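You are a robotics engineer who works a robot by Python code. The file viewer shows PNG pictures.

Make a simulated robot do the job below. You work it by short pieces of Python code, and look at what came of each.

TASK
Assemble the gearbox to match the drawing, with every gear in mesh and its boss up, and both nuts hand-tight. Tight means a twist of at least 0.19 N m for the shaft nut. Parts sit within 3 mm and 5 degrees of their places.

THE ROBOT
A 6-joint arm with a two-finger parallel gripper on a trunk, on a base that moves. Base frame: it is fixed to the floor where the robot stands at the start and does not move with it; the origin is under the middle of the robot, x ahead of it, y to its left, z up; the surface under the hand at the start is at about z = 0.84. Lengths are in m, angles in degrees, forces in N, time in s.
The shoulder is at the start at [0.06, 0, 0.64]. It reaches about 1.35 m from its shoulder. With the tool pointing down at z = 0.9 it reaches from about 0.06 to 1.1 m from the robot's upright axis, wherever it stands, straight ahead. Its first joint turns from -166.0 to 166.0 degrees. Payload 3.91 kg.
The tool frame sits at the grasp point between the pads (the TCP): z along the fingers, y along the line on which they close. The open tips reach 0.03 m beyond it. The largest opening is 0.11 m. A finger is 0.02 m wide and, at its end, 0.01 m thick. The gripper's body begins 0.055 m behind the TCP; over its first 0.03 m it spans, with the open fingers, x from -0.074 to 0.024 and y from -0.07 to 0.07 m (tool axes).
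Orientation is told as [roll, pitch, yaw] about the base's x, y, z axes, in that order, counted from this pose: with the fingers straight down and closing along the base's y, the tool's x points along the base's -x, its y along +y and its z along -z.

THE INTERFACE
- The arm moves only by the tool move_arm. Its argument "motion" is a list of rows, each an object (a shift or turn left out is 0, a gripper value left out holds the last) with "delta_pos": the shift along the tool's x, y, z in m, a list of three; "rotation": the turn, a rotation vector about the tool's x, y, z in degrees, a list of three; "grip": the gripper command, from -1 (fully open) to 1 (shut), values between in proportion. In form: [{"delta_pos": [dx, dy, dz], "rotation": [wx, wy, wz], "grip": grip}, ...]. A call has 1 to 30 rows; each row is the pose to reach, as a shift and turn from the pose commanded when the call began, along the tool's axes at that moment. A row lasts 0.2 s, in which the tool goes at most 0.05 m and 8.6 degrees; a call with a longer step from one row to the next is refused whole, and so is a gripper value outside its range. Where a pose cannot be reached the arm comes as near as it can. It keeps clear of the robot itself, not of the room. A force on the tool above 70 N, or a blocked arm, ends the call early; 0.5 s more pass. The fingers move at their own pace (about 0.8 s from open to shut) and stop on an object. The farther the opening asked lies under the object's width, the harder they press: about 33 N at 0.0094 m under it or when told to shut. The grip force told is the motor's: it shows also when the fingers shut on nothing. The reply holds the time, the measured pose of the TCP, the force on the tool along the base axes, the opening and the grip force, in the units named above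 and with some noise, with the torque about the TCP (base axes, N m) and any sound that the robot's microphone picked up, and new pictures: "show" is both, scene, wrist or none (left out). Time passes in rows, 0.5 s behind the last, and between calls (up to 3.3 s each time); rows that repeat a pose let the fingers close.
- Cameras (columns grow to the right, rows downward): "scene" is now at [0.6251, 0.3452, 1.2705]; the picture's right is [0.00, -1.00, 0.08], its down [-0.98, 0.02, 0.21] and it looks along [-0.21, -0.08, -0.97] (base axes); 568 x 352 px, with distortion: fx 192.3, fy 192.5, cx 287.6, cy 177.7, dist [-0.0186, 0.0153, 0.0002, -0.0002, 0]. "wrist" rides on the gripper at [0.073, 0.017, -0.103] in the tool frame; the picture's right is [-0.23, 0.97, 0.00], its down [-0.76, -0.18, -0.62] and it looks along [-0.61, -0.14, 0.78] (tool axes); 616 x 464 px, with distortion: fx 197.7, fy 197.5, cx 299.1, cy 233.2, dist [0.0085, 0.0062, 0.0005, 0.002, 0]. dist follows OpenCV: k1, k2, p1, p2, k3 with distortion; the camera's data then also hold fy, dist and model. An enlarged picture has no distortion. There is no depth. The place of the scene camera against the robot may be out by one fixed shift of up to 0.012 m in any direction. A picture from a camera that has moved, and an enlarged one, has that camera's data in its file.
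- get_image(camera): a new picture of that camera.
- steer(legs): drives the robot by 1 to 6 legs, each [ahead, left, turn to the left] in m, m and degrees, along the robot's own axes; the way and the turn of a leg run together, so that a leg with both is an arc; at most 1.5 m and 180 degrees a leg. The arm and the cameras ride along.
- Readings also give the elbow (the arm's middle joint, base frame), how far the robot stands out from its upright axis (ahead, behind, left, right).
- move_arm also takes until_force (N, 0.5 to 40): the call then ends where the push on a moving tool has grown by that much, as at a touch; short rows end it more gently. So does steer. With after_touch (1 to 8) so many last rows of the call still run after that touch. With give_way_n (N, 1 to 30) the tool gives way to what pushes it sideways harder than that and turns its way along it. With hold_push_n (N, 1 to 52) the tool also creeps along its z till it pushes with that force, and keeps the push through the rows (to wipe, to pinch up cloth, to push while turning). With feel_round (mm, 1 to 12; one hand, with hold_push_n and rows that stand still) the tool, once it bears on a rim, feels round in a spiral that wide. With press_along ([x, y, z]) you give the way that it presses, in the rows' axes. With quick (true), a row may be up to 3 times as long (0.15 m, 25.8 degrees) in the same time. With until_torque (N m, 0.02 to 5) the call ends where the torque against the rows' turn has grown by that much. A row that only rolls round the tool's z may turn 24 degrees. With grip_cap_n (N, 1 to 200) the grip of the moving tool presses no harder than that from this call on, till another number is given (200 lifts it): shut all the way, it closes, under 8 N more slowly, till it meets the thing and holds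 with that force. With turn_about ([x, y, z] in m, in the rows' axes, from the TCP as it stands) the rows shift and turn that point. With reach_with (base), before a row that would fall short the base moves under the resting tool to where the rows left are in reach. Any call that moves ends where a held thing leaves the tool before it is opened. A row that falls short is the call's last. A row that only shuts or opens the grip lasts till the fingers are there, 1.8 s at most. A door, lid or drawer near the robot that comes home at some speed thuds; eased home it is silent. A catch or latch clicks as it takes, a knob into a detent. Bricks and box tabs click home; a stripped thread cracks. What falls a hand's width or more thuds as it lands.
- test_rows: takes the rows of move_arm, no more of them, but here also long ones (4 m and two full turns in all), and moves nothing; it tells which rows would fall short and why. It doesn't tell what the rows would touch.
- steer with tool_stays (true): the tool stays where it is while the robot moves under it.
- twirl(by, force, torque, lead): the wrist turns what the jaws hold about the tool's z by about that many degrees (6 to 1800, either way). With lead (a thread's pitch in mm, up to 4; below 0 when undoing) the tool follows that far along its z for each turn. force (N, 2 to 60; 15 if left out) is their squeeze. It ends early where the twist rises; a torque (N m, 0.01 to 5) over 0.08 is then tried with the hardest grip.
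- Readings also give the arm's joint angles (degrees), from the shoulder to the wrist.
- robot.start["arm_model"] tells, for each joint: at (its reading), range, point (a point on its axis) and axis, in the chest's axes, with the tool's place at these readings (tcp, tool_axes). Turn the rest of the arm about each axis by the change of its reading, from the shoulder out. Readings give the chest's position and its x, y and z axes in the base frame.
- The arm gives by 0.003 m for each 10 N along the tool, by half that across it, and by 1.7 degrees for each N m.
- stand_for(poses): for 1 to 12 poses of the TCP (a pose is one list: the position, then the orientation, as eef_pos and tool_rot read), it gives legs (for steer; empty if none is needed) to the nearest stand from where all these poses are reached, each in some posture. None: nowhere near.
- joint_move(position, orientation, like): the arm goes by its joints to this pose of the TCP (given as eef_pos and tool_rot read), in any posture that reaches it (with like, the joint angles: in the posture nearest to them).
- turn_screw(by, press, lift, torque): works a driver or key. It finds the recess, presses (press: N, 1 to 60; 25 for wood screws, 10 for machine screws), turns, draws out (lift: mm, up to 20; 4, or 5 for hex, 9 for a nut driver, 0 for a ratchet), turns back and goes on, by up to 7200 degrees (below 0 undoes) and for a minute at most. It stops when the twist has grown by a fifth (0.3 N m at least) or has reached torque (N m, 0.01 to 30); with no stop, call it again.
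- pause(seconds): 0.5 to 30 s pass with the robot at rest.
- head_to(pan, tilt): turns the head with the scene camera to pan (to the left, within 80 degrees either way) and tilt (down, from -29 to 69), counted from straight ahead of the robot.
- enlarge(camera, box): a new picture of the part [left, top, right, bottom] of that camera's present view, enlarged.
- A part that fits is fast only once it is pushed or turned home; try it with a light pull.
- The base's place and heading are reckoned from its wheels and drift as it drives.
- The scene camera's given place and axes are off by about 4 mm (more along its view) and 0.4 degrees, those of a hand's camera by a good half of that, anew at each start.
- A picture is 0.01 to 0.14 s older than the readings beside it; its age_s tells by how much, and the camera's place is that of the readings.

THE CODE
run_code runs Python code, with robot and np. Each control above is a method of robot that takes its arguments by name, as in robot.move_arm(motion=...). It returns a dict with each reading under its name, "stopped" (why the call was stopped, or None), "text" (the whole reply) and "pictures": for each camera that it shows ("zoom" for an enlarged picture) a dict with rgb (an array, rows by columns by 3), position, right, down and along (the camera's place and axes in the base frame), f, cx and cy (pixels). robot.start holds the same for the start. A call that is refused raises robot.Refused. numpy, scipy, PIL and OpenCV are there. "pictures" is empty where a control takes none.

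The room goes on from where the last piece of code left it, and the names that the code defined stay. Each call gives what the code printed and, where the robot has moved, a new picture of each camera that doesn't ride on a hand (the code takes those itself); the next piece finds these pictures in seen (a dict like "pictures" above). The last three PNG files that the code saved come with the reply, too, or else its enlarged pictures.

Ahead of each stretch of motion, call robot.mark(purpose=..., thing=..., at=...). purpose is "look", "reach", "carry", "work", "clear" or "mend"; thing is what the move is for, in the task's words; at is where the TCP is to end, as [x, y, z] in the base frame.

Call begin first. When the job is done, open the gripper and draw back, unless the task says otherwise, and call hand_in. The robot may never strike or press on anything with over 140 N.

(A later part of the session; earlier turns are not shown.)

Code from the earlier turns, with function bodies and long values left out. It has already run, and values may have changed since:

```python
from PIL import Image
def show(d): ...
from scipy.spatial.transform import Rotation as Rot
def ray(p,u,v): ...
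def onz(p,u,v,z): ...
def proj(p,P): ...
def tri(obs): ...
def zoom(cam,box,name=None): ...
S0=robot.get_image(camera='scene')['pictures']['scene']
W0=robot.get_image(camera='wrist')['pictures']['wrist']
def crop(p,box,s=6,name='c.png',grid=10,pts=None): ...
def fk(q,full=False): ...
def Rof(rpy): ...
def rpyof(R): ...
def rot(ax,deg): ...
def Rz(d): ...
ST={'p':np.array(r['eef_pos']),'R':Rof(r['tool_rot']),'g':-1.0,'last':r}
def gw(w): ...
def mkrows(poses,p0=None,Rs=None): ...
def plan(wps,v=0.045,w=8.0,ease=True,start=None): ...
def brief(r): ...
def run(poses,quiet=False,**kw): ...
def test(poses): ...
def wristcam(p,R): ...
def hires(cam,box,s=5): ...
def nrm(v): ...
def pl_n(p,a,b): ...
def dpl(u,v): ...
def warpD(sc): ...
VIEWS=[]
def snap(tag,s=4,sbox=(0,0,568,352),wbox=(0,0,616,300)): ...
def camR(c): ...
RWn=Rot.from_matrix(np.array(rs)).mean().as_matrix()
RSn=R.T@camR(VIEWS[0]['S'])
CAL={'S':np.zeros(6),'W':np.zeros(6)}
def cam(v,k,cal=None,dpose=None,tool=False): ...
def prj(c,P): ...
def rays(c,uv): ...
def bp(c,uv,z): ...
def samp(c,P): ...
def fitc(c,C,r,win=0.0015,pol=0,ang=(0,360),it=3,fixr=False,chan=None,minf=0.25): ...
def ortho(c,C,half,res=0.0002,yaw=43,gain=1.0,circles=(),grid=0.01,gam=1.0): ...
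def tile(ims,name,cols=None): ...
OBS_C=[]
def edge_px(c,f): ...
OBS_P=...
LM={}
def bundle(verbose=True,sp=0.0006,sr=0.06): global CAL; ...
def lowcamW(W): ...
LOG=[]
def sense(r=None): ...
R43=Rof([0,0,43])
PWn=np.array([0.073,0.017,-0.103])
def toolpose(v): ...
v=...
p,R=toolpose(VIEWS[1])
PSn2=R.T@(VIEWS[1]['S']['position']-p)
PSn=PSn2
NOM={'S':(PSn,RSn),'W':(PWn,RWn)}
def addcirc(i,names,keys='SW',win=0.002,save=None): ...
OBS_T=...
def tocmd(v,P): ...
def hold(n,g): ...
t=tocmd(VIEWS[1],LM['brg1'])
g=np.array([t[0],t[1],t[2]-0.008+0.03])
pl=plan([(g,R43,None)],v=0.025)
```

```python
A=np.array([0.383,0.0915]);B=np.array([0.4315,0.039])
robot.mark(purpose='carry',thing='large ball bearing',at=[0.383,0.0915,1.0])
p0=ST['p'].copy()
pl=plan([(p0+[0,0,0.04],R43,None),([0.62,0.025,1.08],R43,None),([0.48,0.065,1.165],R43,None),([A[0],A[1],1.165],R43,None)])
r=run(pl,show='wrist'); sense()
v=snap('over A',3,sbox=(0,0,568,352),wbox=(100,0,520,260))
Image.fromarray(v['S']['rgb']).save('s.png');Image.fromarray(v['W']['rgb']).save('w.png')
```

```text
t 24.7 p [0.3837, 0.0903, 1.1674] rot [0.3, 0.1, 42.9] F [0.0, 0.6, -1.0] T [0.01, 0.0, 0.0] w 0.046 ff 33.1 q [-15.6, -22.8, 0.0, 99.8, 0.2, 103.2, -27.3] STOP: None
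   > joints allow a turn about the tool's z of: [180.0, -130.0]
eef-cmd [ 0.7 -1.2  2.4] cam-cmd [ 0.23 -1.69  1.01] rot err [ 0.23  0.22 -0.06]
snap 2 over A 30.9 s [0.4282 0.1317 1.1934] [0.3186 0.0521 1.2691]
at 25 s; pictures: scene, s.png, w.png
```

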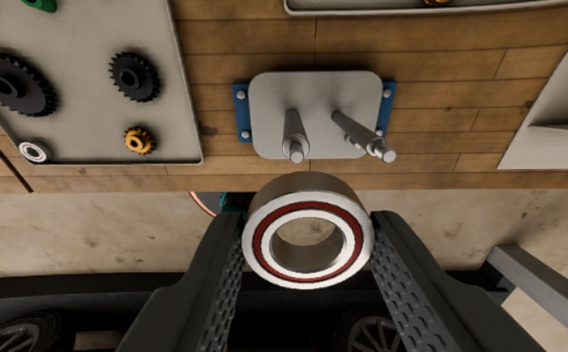

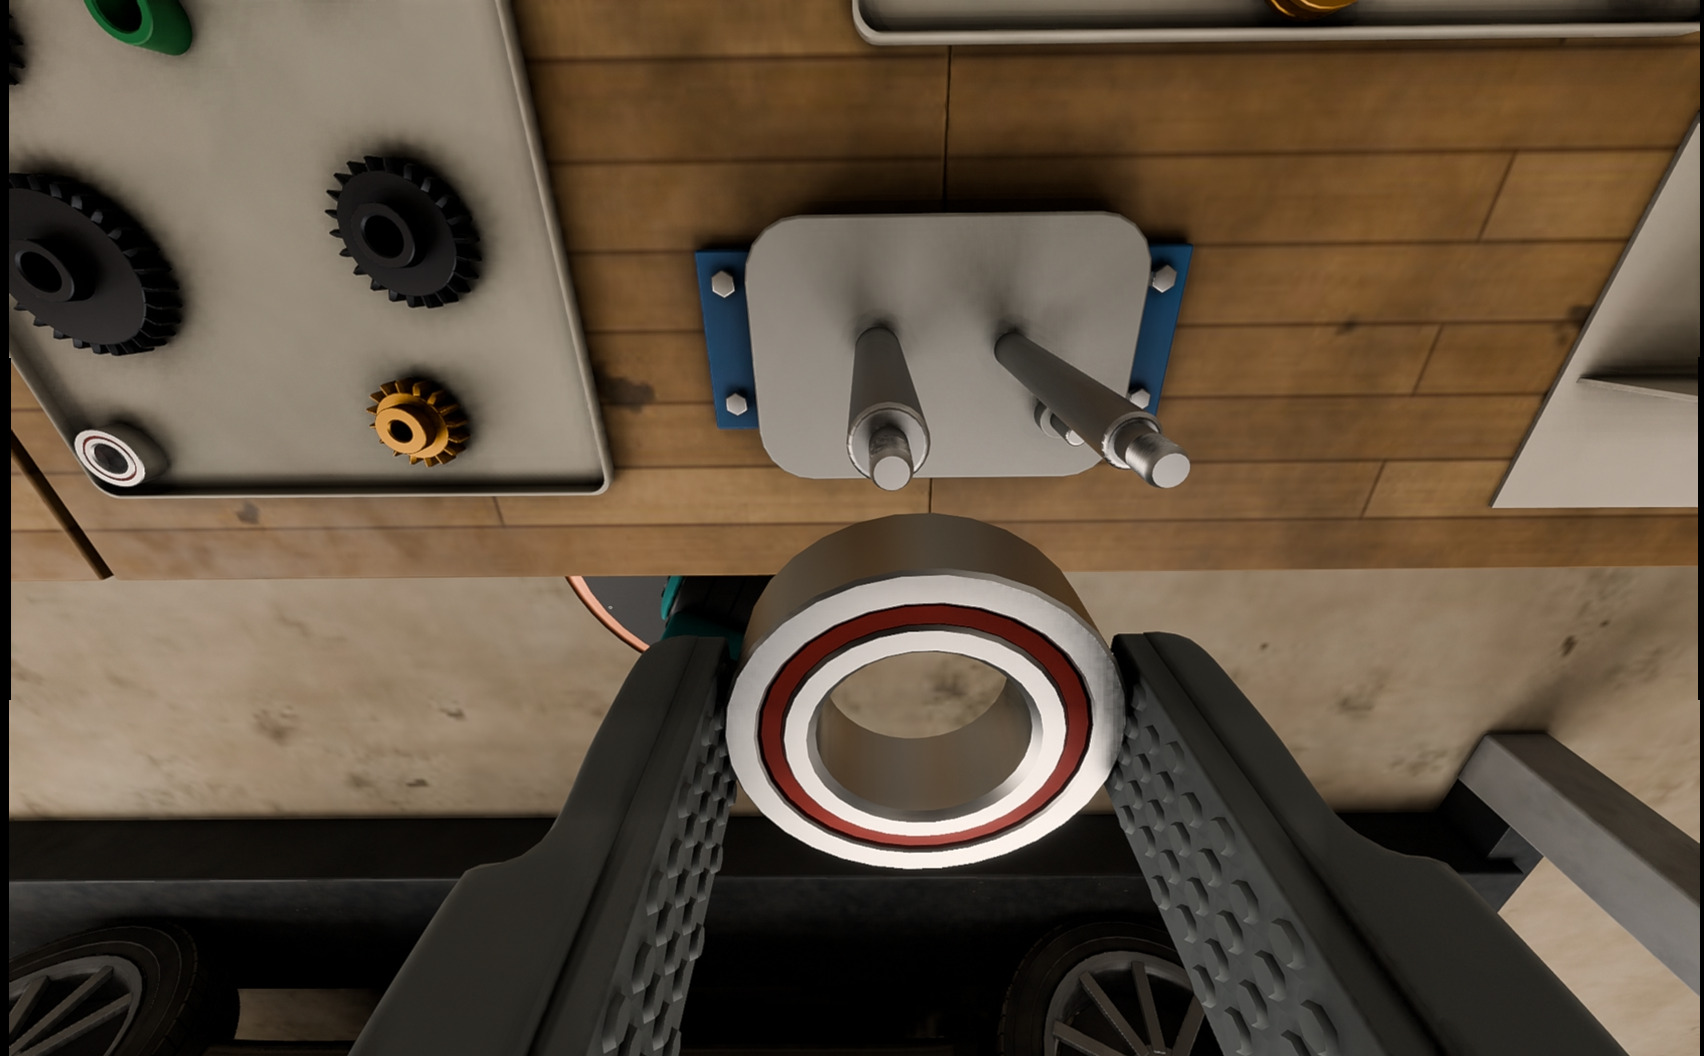

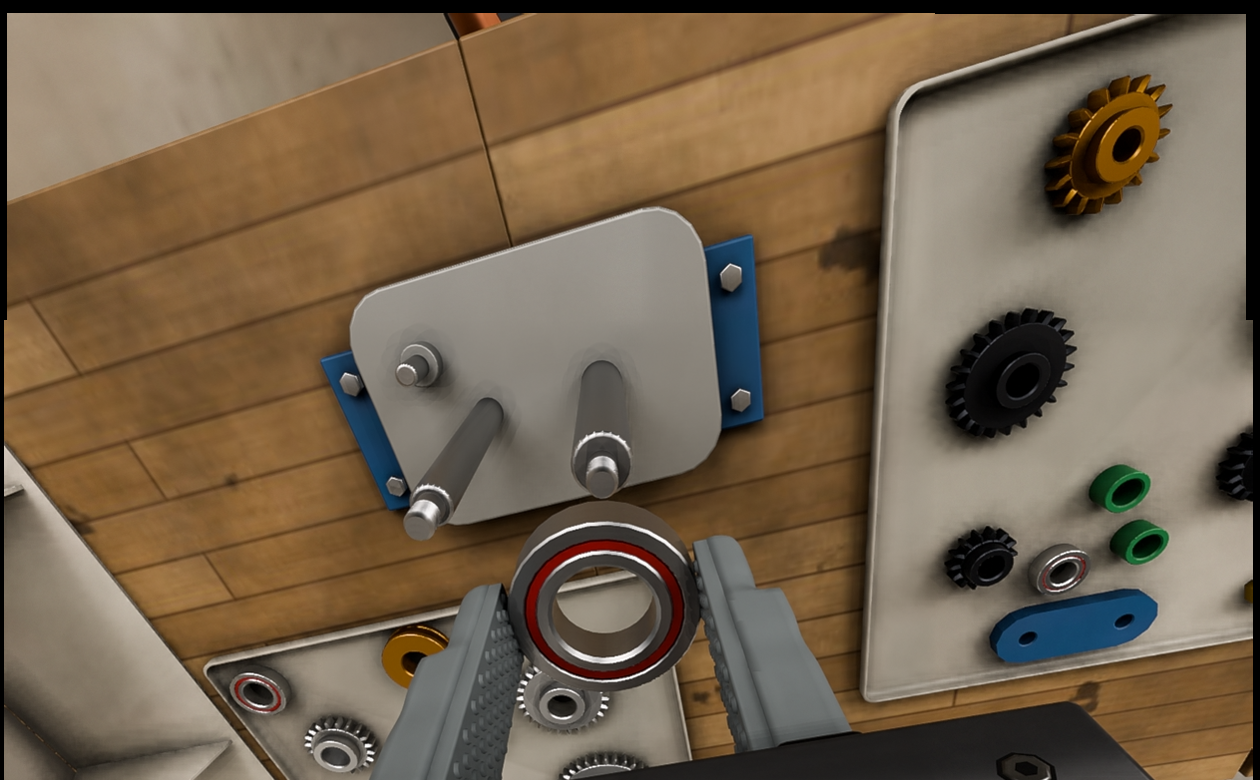

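```python
def zcam(v,k,P,s=6):
    """one fresh enlargement about world point P, as a calibrated camera (hand has not moved since v)"""
    name={'S':'scene','W':'wrist'}[k]; c=cam(v,k); b={'S':S0,'W':W0}[k]; H,W=b['rgb'].shape[:2]
    d=dict(c); d.update(f=b['f'],fy=b['fy'],cx=b['cx'],cy=b['cy'],dist=b['dist'])
    u,w=proj(d,np.array(P[:3]))[0]; tw,th=int(W/s),int(H/s)
    l=int(np.clip(u-tw/2,0,W-tw));t=int(np.clip(w-th/2,0,H-th))
    z=robot.enlarge(camera=name,box=[l,t,l+tw,t+th])['pictures']['zoom']
    c=dict(c); c.update(f=z['f'],cx=z['cx'],cy=z['cy'],rgb=z['rgb']); return c
def stereo(cs,C,r,win=0.0012,it=2,show=None,half=None,**kw):
    C=np.array(C[:3],float)
    for _ in range(it):
        fs=[fitc(c,C,r,win,**kw) for c in cs]
        C,e=tri([(c,*prj(c,f['C'])) for c,f in zip(cs,fs)]); win=max(win*.7,0.0007)
    print('  C',C.round(5),'miss mm',np.round(np.array(e)*1000,2),'r',[round(f['r']*1000,2) for f in fs],'n',[f['n'] for f in fs])
    if show is not None:
        h=half or r*1.5
        for c,f in zip(cs,fs): show.append(ortho(c,C,h,h/175,circles=[(C,f['r'])],gam=0.8))
    return C,fs
v=VIEWS[2]; cS=cam(v,'S');cW=cam(v,'W'); ims=[]
At=tri([(cS,891.5,472),(cW,601,484)])[0];Bt=tri([(cS,1170.5,469),(cW,420,527)])[0];print(At,Bt)
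zA=[zcam(v,k,At) for k in 'SW'];zB=[zcam(v,k,Bt) for k in 'SW']
At,fA=stereo(zA,At,0.0052,0.0007,show=ims,half=0.015);Bt,fB=stereo(zB,Bt,0.0052,0.0007,show=ims,half=0.015)
p,R=toolpose(v)
Pc,fP=stereo([cS,cW],p+R@[0,0,0.022],0.0232,0.0015,show=ims)
print('part in tool',R.T@(Pc-p),'A in tool',R.T@(At-p),'AB',np.linalg.norm(At-Bt),np.degrees(np.arctan2(*(Bt-At)[[1,0]])))
tile(ims,'a.png',4)
tile([Image.fromarray(c['rgb']) for c in zA+zB],'b.png',2)
```

```text
[0.3824 0.0891 1.0527] [0.4311 0.0371 1.0528]
  C [0.382  0.0891 1.0525] miss mm [0.14 0.14] r [np.float64(4.71), np.float64(5.8)] n [240, 162]
  C [0.431  0.0367 1.0519] miss mm [0.23 0.23] r [np.float64(5.58), np.float64(5.91)] n [127, 177]
  C [0.3835 0.0902 1.1447] miss mm [0.03 0.03] r [np.float64(23.03), np.float64(22.87)] n [236, 167]
part in tool [-0.0005  0.      0.0213] A in tool [ 0.0015 -0.0003  0.1135] AB 0.07174164115676575 -46.87224603309208
at 25 s; pictures: a.png, b.png
```

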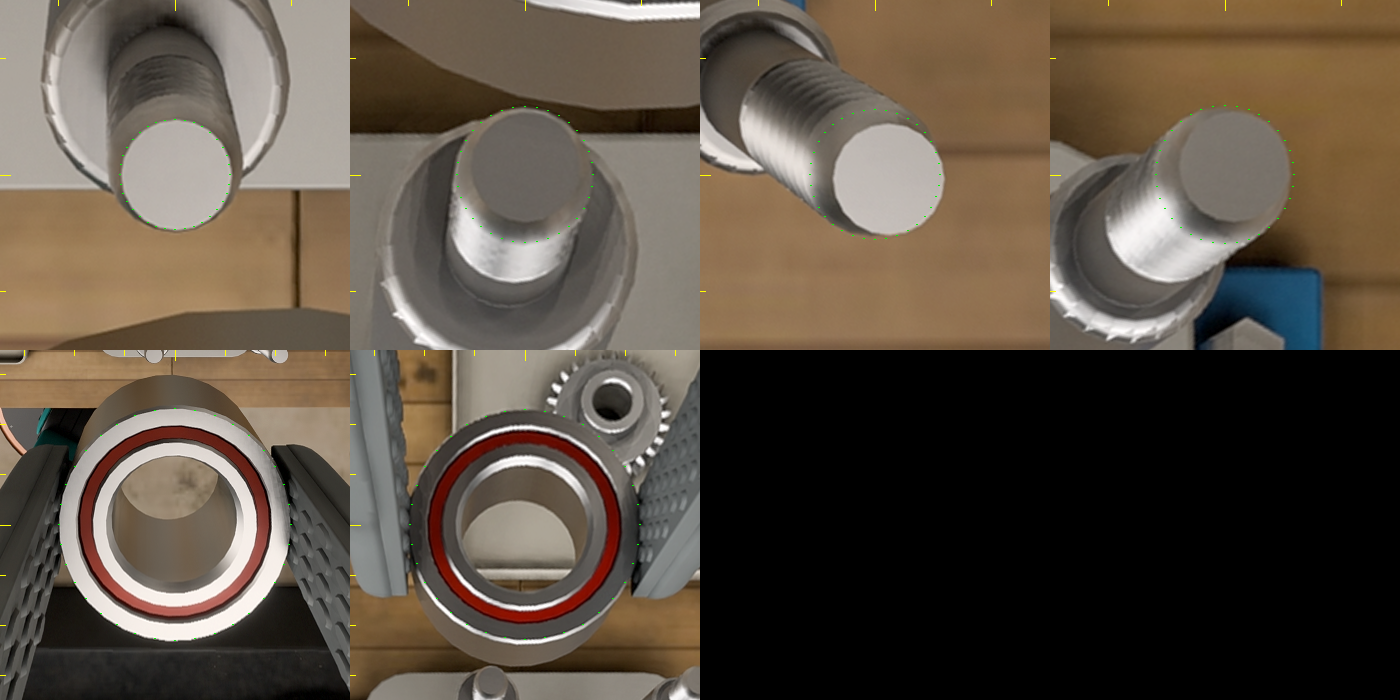

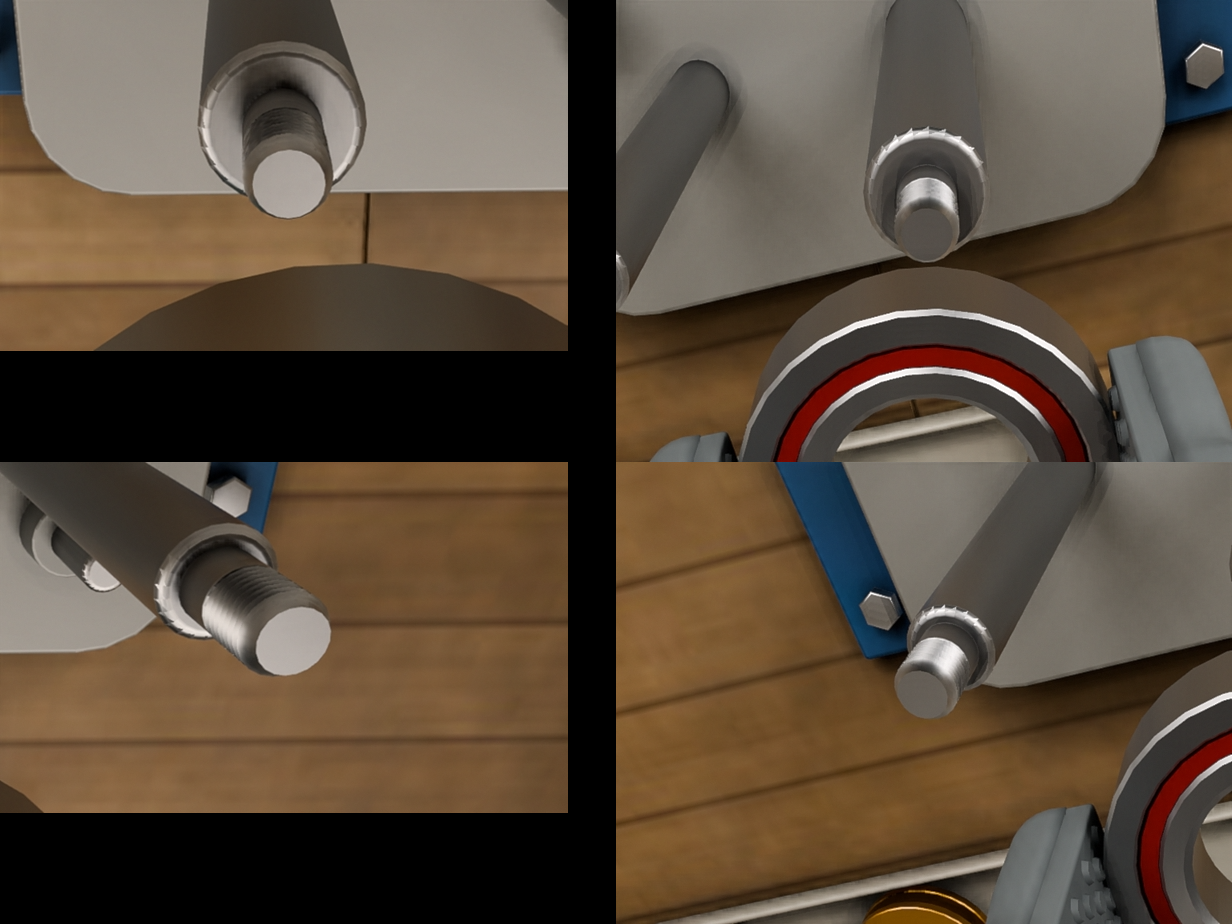

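```python
ims=[]
At,fA=stereo(zA,At+[0.0002,0.0002,0.0009],0.00472,0.0005,show=ims,half=0.015,fixr=True)
Bt,fB=stereo(zB,Bt+[0.0004,-0.0003,0.0014],0.00472,0.0005,show=ims,half=0.015,fixr=True)
As,fAs=stereo(zA,At-[0,0,0.027],0.0124,0.001,show=ims,half=0.02)
Bs,fBs=stereo(zB,Bt-[0,0,0.027],0.0088,0.001,show=ims,half=0.02)
tile(ims,'a.png',4)
for n,X,zz in(('At',At,zA),('Bt',Bt,zB)):
    for k,c,f in zip('SW',zz,fA if n=='At' else fB): OBS_P.append((2,k,n,tuple(prj(cam(v,k),f['C'])),0.4))
OBS_P+=[(0,'S','Bt',(628.2,1144),1.0),(2,'S','bolt1',(1164,277.5),1),(2,'W','bolt1',(394.5,487),1),
 (0,'S','bolt2',(1024,828),1),(2,'S','bolt2',(1139,397.5),1.5),(2,'W','bolt2',(349,383),1),
 (2,'S','bolt3',(723,284),1),(2,'W','bolt3',(741,400.5),1),(2,'S','bolt4',(736.5,404),1),(2,'W','bolt4',(731.5,277),1),
 (0,'S','Ct',(889.5,907),1),(2,'W','Ct',(405.5,375),1),(2,'S','stc2',(1492,507),1),(0,'S','stc2',(1461,918),1),(2,'S','gus2',(1578,379),1.5)]
for n in('bolt1','gus2'): LM.pop(n)
addcirc(2,['brg2','g83','g65'],'W')
x=bundle()
for n in ('At','Bt','Ct','bolt1','bolt2','bolt3','bolt4','stc','stc2'): print(n,LM[n])
```

```text
C [0.3824 0.0894 1.0539] miss mm [0.07 0.07] r [4.72, 4.72] n [240, 90]
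  C [0.4313 0.0366 1.0534] miss mm [0.04 0.04] r [4.72, 4.72] n [240, 192]
  C [0.3826 0.0894 1.0295] miss mm [0.09 0.09] r [np.float64(12.15), np.float64(12.25)] n [159, 140]
  C [0.4314 0.0371 1.0294] miss mm [0.22 0.22] r [np.float64(8.71), np.float64(8.61)] n [166, 155]
brg2 W [-0.93 -0.9   0.  ] 0.02269 151 0.129
g83 W [-1.73 -0.69  0.  ] 0.02006 205 0.147
g65 W [-1.88 -0.55  0.  ] 0.02007 176 0.147
S [ 7.31  6.61 -0.6 ] [ 0.166 -0.173  0.541] sd [0.14 0.14 0.42] [0.059 0.083 0.065]
W [-1.98 -0.88 -0.86] [ 0.29   0.114 -0.029] sd [0.23 0.17 0.47] [0.056 0.081 0.064]
finger [0.0096 0.0558 0.03  ] floor 0.8428 0.0007 cost 204.53866112668044
T [[1.2, -0.1], [0.1, -0.5], [0.2, -0.3], [0.2, 1.8], [-0.2, 0.7], [-0.6, -2.9], [0.7, 1.4], [-0.4, -0.6], [-2.3, -0.9], [-0.3, 0.1], [-0.0, -0.5], [-0.4, 1.2], [-0.4, 0.2], [1.7, -0.4], [-1.3, 1.1]]
C [1.3 1.3 1.2 1.4 1.6 1.2 1.4 1.6 0.9 0.8 0.8 0.9 2.3 0.8 1.2 1.  2.1 1.1
 0.8 5.5 1.4 1.8]
P [[0.3, 0.0], [0.3, -0.3], [-0.5, -1.1], [-0.4, -0.8], [0.2, 0.0], [0.3, -0.2], [-0.0, -0.3], [0.4, 0.3], [0.1, 0.0], [0.1, -0.0], [-0.4, -0.0], [-0.6, 0.1], [-0.2, 0.1], [-0.3, 0.2], [-0.1, -0.2], [0.7, 0.5], [0.4, -0.6], [-0.1, -0.5], [0.3, 1.8], [0.2, 0.3], [-0.5, -0.0], [-0.6, -0.1], [-0.6, -0.0], [-0.5, -0.0], [-0.3, -0.3], [-0.4, -0.1], [0.2, 0.4], [-0.2, -0.3], [0.4, -1.2]]
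view 0 [ 0.15 -0.41 -0.09] [0.064 0.015 0.033]
view 1 [-0.26  0.3  -0.01] [-0.062  0.095 -0.014]
view 2 [0.11 0.1  0.1 ] [ 0.047 -0.061 -0.013]
brg1 [0.6996 0.0004 0.8568 0.0234]
brg2 [ 0.7492 -0.0491  0.857   0.0233]
g65 [0.7798 0.0303 0.8667 0.02  ]
g83 [0.62   0.1868 0.8667 0.0201]
hub1 [0.6444 0.0619 0.8611 0.0293]
hub2 [0.6949 0.1226 0.8603 0.0293]
At [0.3828 0.0898 1.0541]
Bt [0.4316 0.0371 1.0536]
Ct [ 0.4252 -0.007   0.9117]
bolt1 [ 0.5136 -0.0011  0.8515]
bolt2 [ 0.4649 -0.0463  0.8514]
bolt3 [0.3499 0.1743 0.8529]
bolt4 [0.3013 0.1296 0.8513]
stc [ 0.8897 -0.0001  0.8437]
stc2 [ 0.5827 -0.2864  0.8397]
at 25 s; pictures: a.png
```

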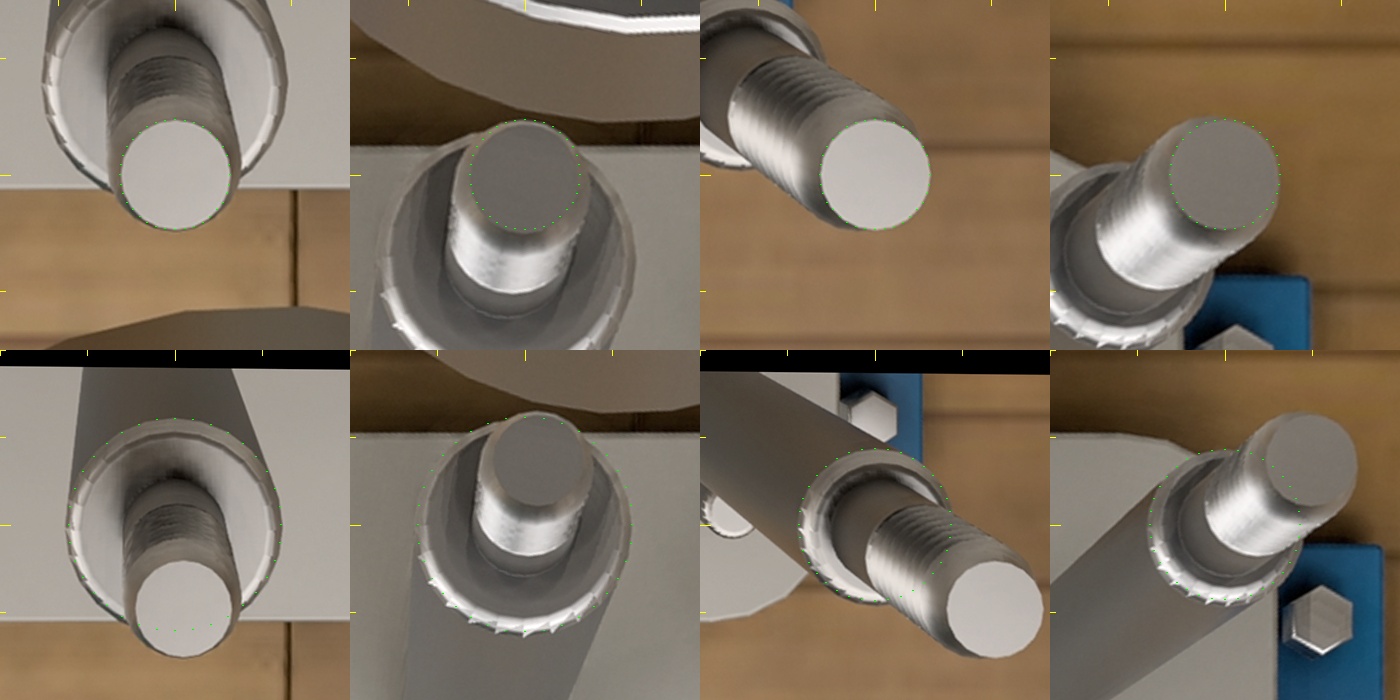

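```python
def truepose(v):
    p,R=toolpose(v); d=v.get('dpose',np.zeros(6)); return p+d[:3],Rot.from_rotvec(d[3:]).as_matrix()@R
v=VIEWS[2]; p,R=truepose(v)
Pc,fP=stereo([cam(v,'S'),cam(v,'W')],p+R@[0,0,0.0215],0.023,0.001)
off=R.T@(Pc-p); print('part in tool',off, 'hand',p,rpyof(R))
ST['p']=p.copy(); ST['R']=Rot.from_rotvec(np.radians([0.17,0.21,-0.08])).as_matrix()@R43
A=np.array([0.3828,0.0898]);B=np.array([0.4316,0.0371]);ZT=1.0538;ZB=0.869
xy=A-(R43@off)[:2]; print(xy)
r=run(plan([([xy[0],xy[1],1.13],R43,None),([xy[0],xy[1],1.097],R43,None)],v=0.03),show='wrist'); sense()
```

```text
C [0.3836 0.0903 1.1448] miss mm [0.03 0.03] r [np.float64(22.96), np.float64(22.88)] n [238, 165]
part in tool [-0.0005 -0.      0.0213] hand [0.3833 0.0899 1.1661] [ 0.314  -0.0768 42.927 ]
[0.3824 0.0895]
t 26.1 p [0.3818, 0.092, 1.0978] rot [-0.1, -0.3, 42.8] F [-0.1, 0.9, -0.6] T [-0.02, -0.01, 0.01] w 0.046 ff 32.7 q [-15.8, -24.7, 0.0, 108.4, 0.0, 96.0, -27.1] STOP: None
   > joints allow a turn about the tool's z of: [200.0, -140.0]
eef-cmd [-0.63  2.53  0.8 ] cam-cmd [0.48 1.11 1.92] rot err [ 0.18 -0.27 -0.07]
at 26 s; pictures: scene
```

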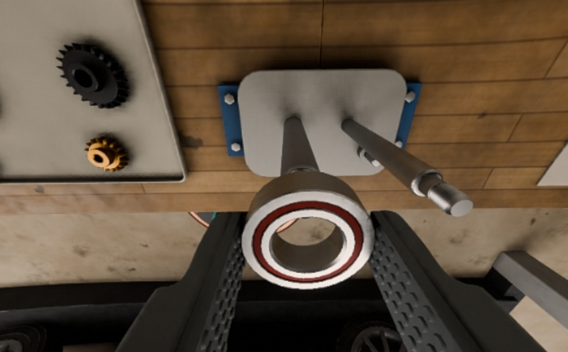

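```python
def newview(tag,s=None,**kw):
    if s: return snap(tag,s,**kw)
    r=ST['last']; S=robot.get_image(camera='scene')['pictures']['scene'];W=robot.get_image(camera='wrist')['pictures']['wrist']
    v=dict(tag=tag,S=S,W=W,p=np.array(r['eef_pos']),rpy=np.array(r['tool_rot']),q=np.array(r['joint angles']),w=r['width'],cmd=(ST['p'].copy(),ST['R'].copy()))
    p,R=toolpose(v); 
    R2=Rof(r['tool_rot']); R3=camR(S)@RSn.T; p3=S['position']-R@PSn
    Rm=Rot.from_matrix(np.array([R,R2,R3])).mean().as_matrix(); pm=(p+v['p']+p3)/3
    v['dpose']=np.r_[pm-p,Rot.from_matrix(Rm@R.T).as_rotvec()]
    print('readings-cmd mm: W',((p-ST['p'])*1000).round(1),'eef',((v['p']-ST['p'])*1000).round(1),'S',((p3-ST['p'])*1000).round(1),'rpy',rpyof(R).round(2),r['tool_rot'],rpyof(R3).round(2))
    return v
v=newview('preA'); ims=[]
B3=np.r_[B,ZT];A3=np.r_[A,ZT]
zB=[zcam(v,k,B3) for k in 'SW']
tile([Image.fromarray(c['rgb']) for c in zB]+[Image.fromarray(zcam(v,k,A3,4)['rgb']) for k in 'SW'],'b.png',2)
print([prj(c,B3) for c in zB])
Bm,f=stereo(zB,B3,0.00472,0.002,it=3,show=ims,half=0.015,fixr=True); tile(ims,'a.png')
print((Bm-B3)*1000)
```

```text
readings-cmd mm: W [0.5 1.1 1.9] eef [-0.6  2.5  0.8] S [0.3 1.7 1. ] rpy [-0.05 -0.32 42.93] [-0.1, -0.3, 42.8] [-0.06 -0.28 42.92]
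[array([292.1547, 177.4973]), array([309.8439, 236.3195])]
  C [0.432  0.0378 1.054 ] miss mm [0.07 0.07] r [4.72, 4.72] n [212, 237]
[0.4357 0.6581 0.2423]
at 26 s; pictures: b.png, a.png
```

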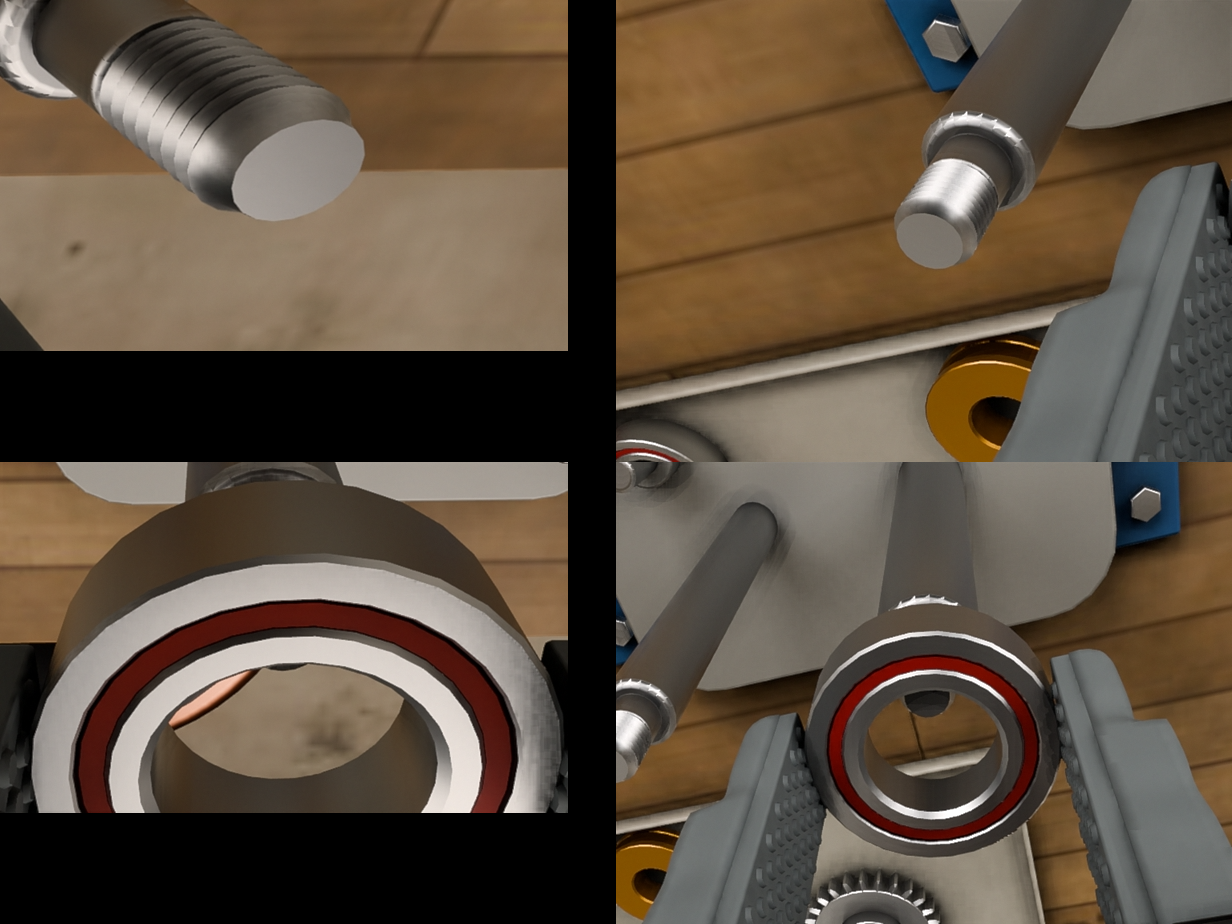

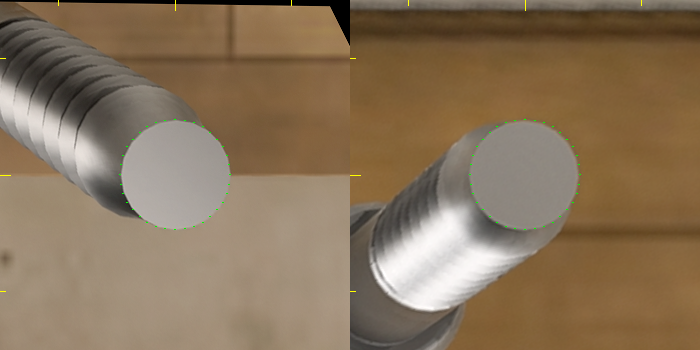

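```python
def resync(v,dp=np.zeros(3)):
    """take the measured pose as the commanded one, so that further rows correct the error"""
    p,R=truepose(v); ST['p']=p-dp; ST['R']=R.copy()
resync(v,Bm-B3); print(ST['p'],rpyof(ST['R']))
zend=ZT+0.005-0.055
pl=[(np.r_[xy,z],R43,1.0) for z in (1.088,1.076,1.064,1.052,1.04,1.028,1.016,1.009,zend)]
r=run(pl,until_force=7,show='wrist'); sense()
Image.fromarray(r['pictures']['wrist']['rgb']).save('w.png')
```

```text
[0.382  0.0906 1.098 ] [-0.0729 -0.3007 42.8824]
t 30.5 p [0.3837, 0.0887, 1.004] rot [0.0, 0.3, 43.4] F [-0.2, 2.3, 0.1] T [0.1, 0.02, 0.02] w 0.046 ff 33.0 q [-15.5, -25.6, 0.0, 118.8, -0.1, 86.9, -27.9] STOP: None
   > joints allow a turn about the tool's z of: [200.0, -140.0]
eef-cmd [ 1.27 -0.77  0.2 ] cam-cmd [ 0.71 -0.72 -1.  ] rot err [-0.02  0.16  0.39]
at 31 s; pictures: scene, w.png
```

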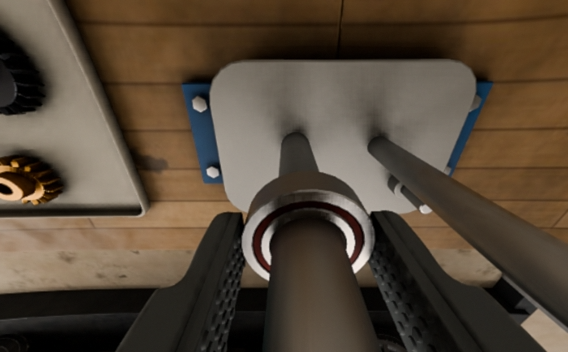

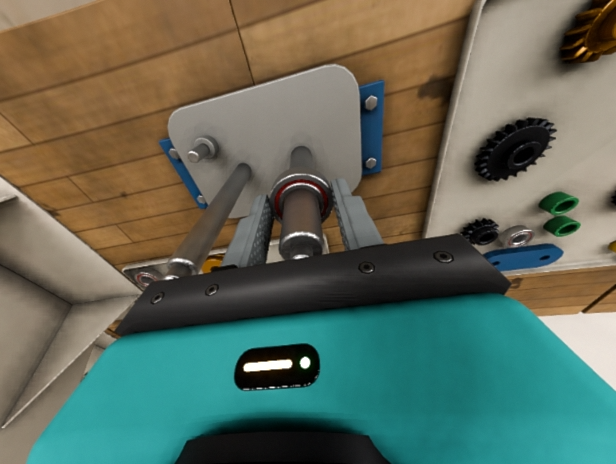

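```python
v=VIEWS[2]; cS=cam(v,'S');cW=cam(v,'W'); ZF=0.8428
MAP={}
ims=[]
for n,c,uv,h,rr in [('sb1',cW,(1060,570),.014,.0183),('sb2',cS,(110,458),.014,.0183),('sl1',cW,(1127,493),.018,.0138),('sl2',cW,(1146,545),.018,.0138),('g47',cW,(991,568),.024,.0148),('g71',cW,(1022,380),.024,.0148),('g71',cS,(383,235),.024,.0148),('g89',cS,(40,270),.024,.0148),('idl',cW,(1128,144),.024,.0138),('idl',cS,(402,431),.024,.0138)]:
    f=fitc(c,bp(c,uv,ZF+h),rr,0.002); print(n,f['C'],round(f['r'],5),f['n']); MAP[n]=f['C']; ims.append(ortho(c,f['C'],0.035,0.00025,circles=[(f['C'],f['r'])],gam=0.6))
tile(ims,'a.png',5)
print('bridge holes',bp(cW,(1027,638),ZF+.012),bp(cW,(1124,621),ZF+.012))
W=cam(VIEWS[0],'W')
for n,uv in dict(g95=(1227,932),nut1=(1238,753)).items(): print(n,bp(W,uv,ZF+(.024 if n[0]=='g' else .012)))
print('g107',onz(lowcamW(W0),290.5,196.5,ZF+.024))
S0c=dict(S0); S0c['position']=S0['position']+Rof([0,0,0])@CAL['S'][:3]
for n,(uv,h) in dict(g107=((301,88),.024),g59=((208.7,313),.024),nut2=((162,294.5),.012),sb1=((227,264),.014),g47=((251.5,255.5),.024),g89=((241,336),.024)).items(): print(n,onz(S0c,*uv,ZF+h))
```

```text
sb1 [0.3227 0.4581 0.8568] 0.01663 124
sb2 [0.0147 0.3952 0.8568] 0.01858 190
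sl1 [0.2632 0.439  0.8608] 0.01398 177
sl2 [0.2796 0.4897 0.8608] 0.01402 185
g47 [0.3462 0.4004 0.8668] 0.01501 180
g71 [0.2552 0.3124 0.8668] 0.01519 222
g71 [0.2551 0.3124 0.8668] 0.015 139
g89 [0.1191 0.4373 0.8668] 0.01448 91
idl [0.1615 0.2647 0.8668] 0.014 151
idl [0.1613 0.2651 0.8668] 0.01385 192
bridge holes [0.3743 0.4905 0.8548] [0.325  0.5442 0.8548]
g95 [0.8674 0.1661 0.8668]
nut1 [0.7601 0.1089 0.8548]
g107 [0.7099 0.2853 0.8668]
g107 [0.7123 0.2922 0.8668]
g59 [0.196  0.5128 0.8668]
nut2 [0.2465 0.6216 0.8548]
sb1 [0.3217 0.4629 0.8568]
g47 [0.348  0.403  0.8668]
g89 [0.1186 0.4387 0.8668]
at 31 s; pictures: a.png
```

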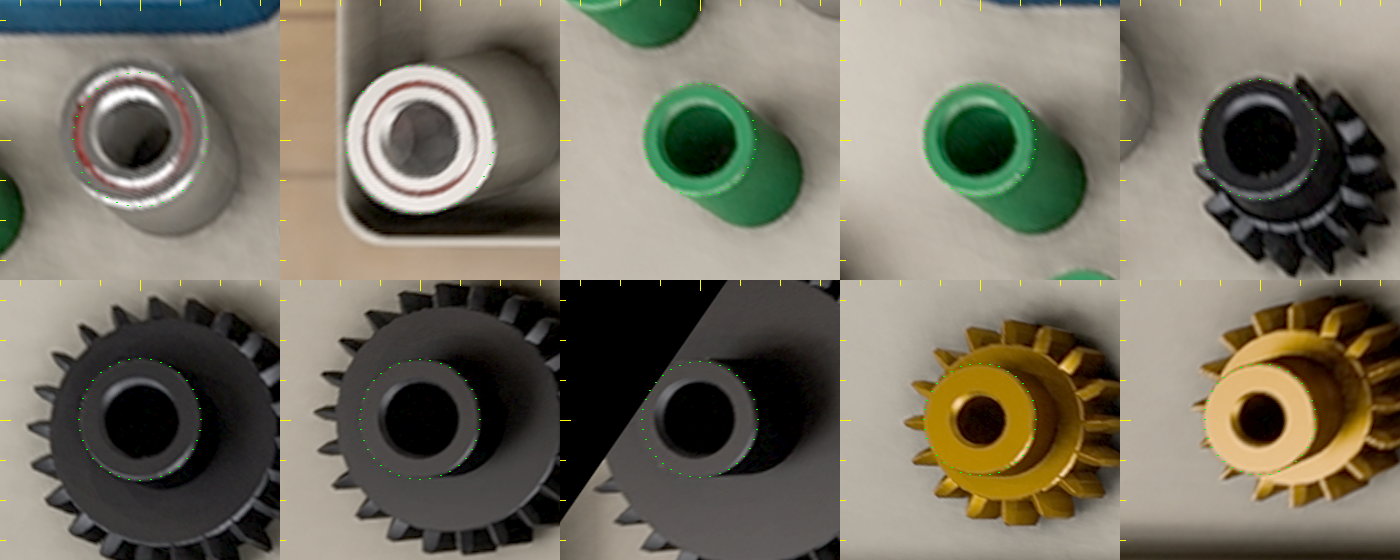

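```python
v=VIEWS[1]; cS=cam(v,'S');cW=cam(v,'W')
Nn=np.array([np.cos(np.radians(43.1)),np.sin(np.radians(43.1)),0]);Uu=np.array([Nn[1],-Nn[0],0])
C=LM['brg2'][:3].copy()
ims=[]
for z in (0.849,0.852,0.855):
    C[2]=z
    for c in (cS,cW): ims.append(ortho(c,C,0.045,0.0002,gam=0.7))
tile([ims[i] for i in (0,2,4,1,3,5)],'a.png',3)
# finger outline in the plane x=+-0.01 of the tool
def toolplane(c,x,ys,zs):
    Y,Z=np.meshgrid(ys,zs); return Image.fromarray(np.clip(255*(samp(c,np.stack([Y*0+x,Y,Z],-1))/255.)**0.6,0,255).astype(np.uint8))
tile([toolplane(cam(v,'S',tool=True),-0.01,np.arange(0.02,0.07,0.0001),np.arange(-0.03,0.04,0.0001)),toolplane(cam(v,'W',tool=True),0.01,np.arange(0.02,0.07,0.0001),np.arange(-0.03,0.04,0.0001))],'b.png')
```

```text
at 31 s; pictures: a.png, b.png
```

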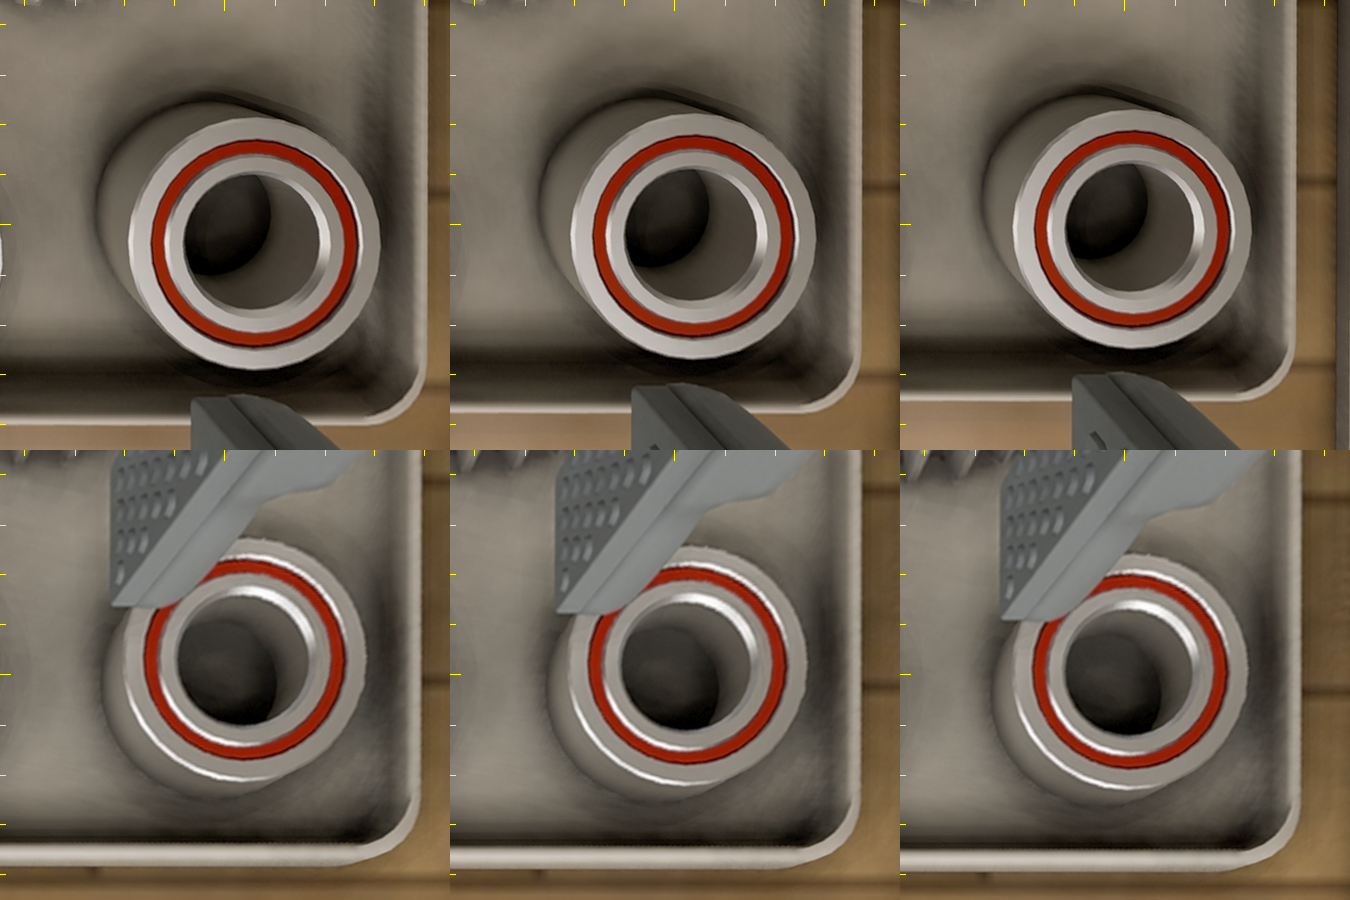

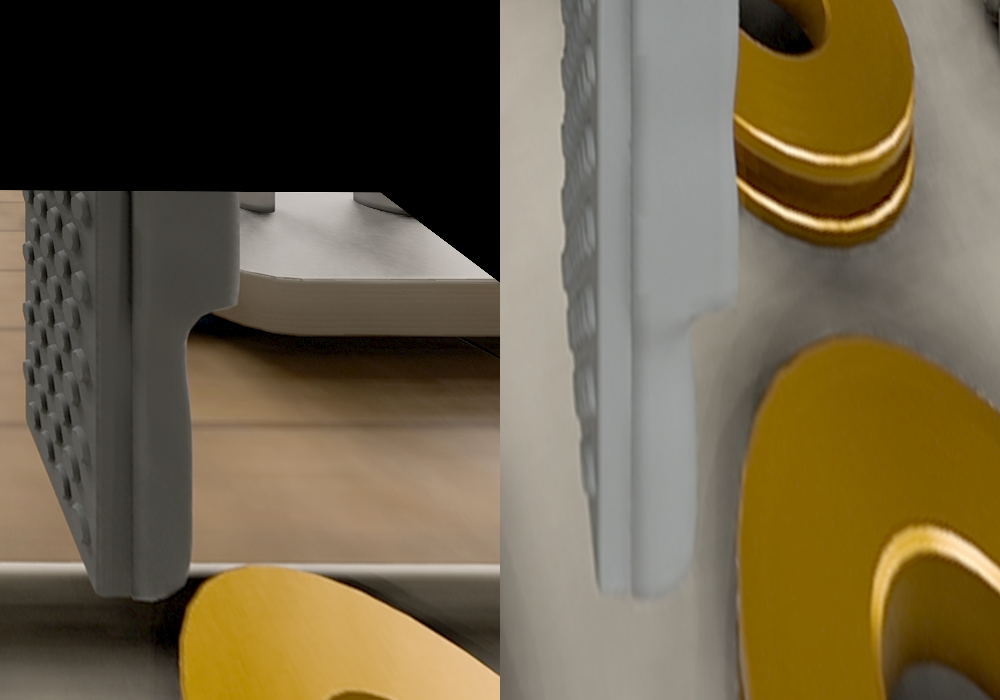

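```python
robot.mark(purpose='clear',thing='large ball bearing',at=[float(xy[0]),float(xy[1]),1.11])
r=run(hold(1,gw(0.056)),show='wrist')
v=newview('relA'); 
c=[zcam(v,k,np.r_[A,ZB+0.014],5) for k in 'SW']; ims=[]
tile([Image.fromarray(x['rgb']) for x in c],'a.png')
```

```text
t 31.1 p [0.3832, 0.0886, 1.0038] rot [0.0, 0.3, 43.4] F [0.2, 0.6, 0.3] T [0.0, 0.0, 0.0] w 0.0561 ff 0.0 q [-15.5, -25.6, 0.0, 118.9, 0.0, 87.0, -27.9] STOP: None
   > mean force: [0.2, 1.1, 0.05]
   > joints allow a turn about the tool's z of: [200.0, -140.0]
readings-cmd mm: W [ 0.1 -0.9 -1.2] eef [ 0.8 -0.9  0. ] S [-0.2 -0.1 -0.3] rpy [ 0.13  0.15 43.38] [0.0, 0.3, 43.4] [ 0.14  0.18 43.44]
at 31 s; pictures: scene, a.png
```

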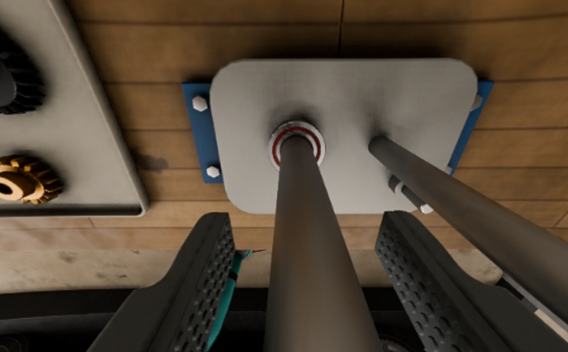

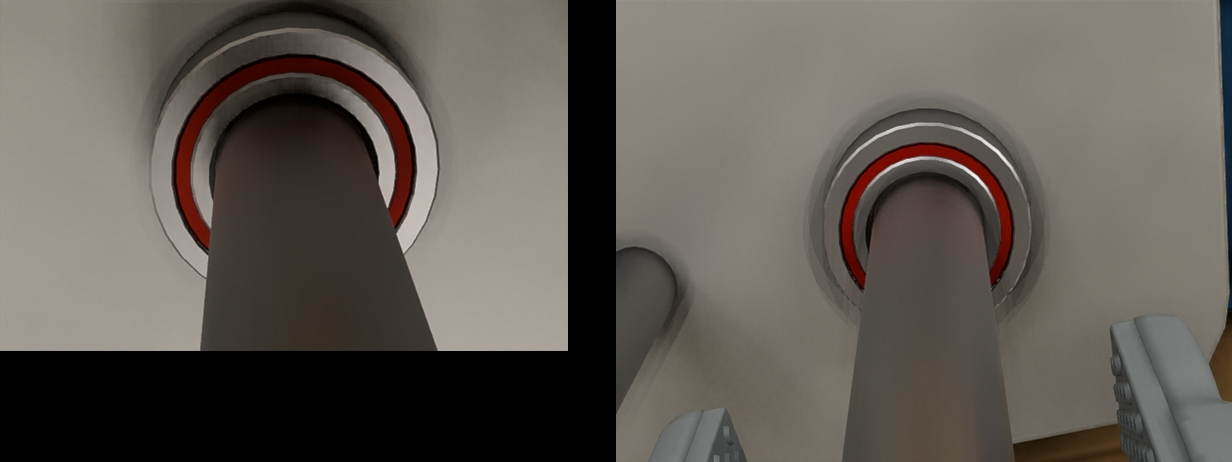

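```python
ims=[]
X,f=stereo(c,np.r_[A,ZB+0.014],0.023,0.001,show=ims)
zc=[zcam(v,k,[0.4252,-0.007,0.90],6) for k in 'SW']
X,f=stereo(zc,[0.4252,-0.007,0.9117],0.005,0.001,show=ims,half=0.015)
X,f=stereo(zc,[0.4252,-0.007,0.883],0.010,0.0015,show=ims,half=0.015)
tile(ims,'a.png',4); tile([Image.fromarray(x['rgb']) for x in zc],'b.png')
R25=Rof([0,0,25]); sb1=np.array([0.3222,0.4600,ZF+0.014])
robot.mark(purpose='reach',thing='small ball bearing',at=[0.3222,0.46,0.879])
p0=ST['p'].copy()
pl=plan([([p0[0],p0[1],1.06],R43,None),([p0[0],p0[1],1.10],R43,None),([0.37,0.17,1.125],Rof([0,0,39]),gw(0.052)),([0.335,0.38,1.04],Rof([0,0,28]),gw(0.047)),([sb1[0],sb1[1],0.94],R25,gw(0.046))])
r=run(pl,show='wrist')
v=newview('pre sb1'); ims=[]
zz=[zcam(v,k,sb1,4) for k in 'SW']
X,f=stereo(zz,sb1,0.018,0.002,it=3,show=ims,half=0.06); tile(ims,'c.png')
```

```text
C [0.3837 0.0896 0.8824] miss mm [0.05 0.05] r [np.float64(23.22), np.float64(23.44)] n [155, 136]
  C [ 0.4258 -0.0074  0.9114] miss mm [0.15 0.15] r [np.float64(5.38), np.float64(5.18)] n [107, 145]
  C [ 0.426  -0.0072  0.8831] miss mm [0. 0.] r [np.float64(10.85), np.float64(10.96)] n [98, 186]
t 34.5 p [0.3223, 0.4596, 0.9385] rot [-0.2, 0.2, 25.2] F [0.2, 0.2, 0.7] T [0.02, -0.03, 0.0] w 0.0464 ff 0.1 q [-60.6, -5.8, 0.0, 109.9, -0.1, 76.0, 35.4] STOP: None
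   > joints allow a turn about the tool's z of: [130.0, -200.0]
readings-cmd mm: W [-0.7 -0.7 -2.5] eef [ 0.1 -0.4 -1.5] S [-1.   0.8 -1.5] rpy [-0.24  0.16 25.31] [-0.2, 0.2, 25.2] [-0.17  0.13 25.26]
  C [0.3224 0.4599 0.8543] miss mm [0.02 0.02] r [np.float64(18.68), np.float64(16.75)] n [210, 118]
at 34 s; pictures: scene, a.png, b.png, c.png
```

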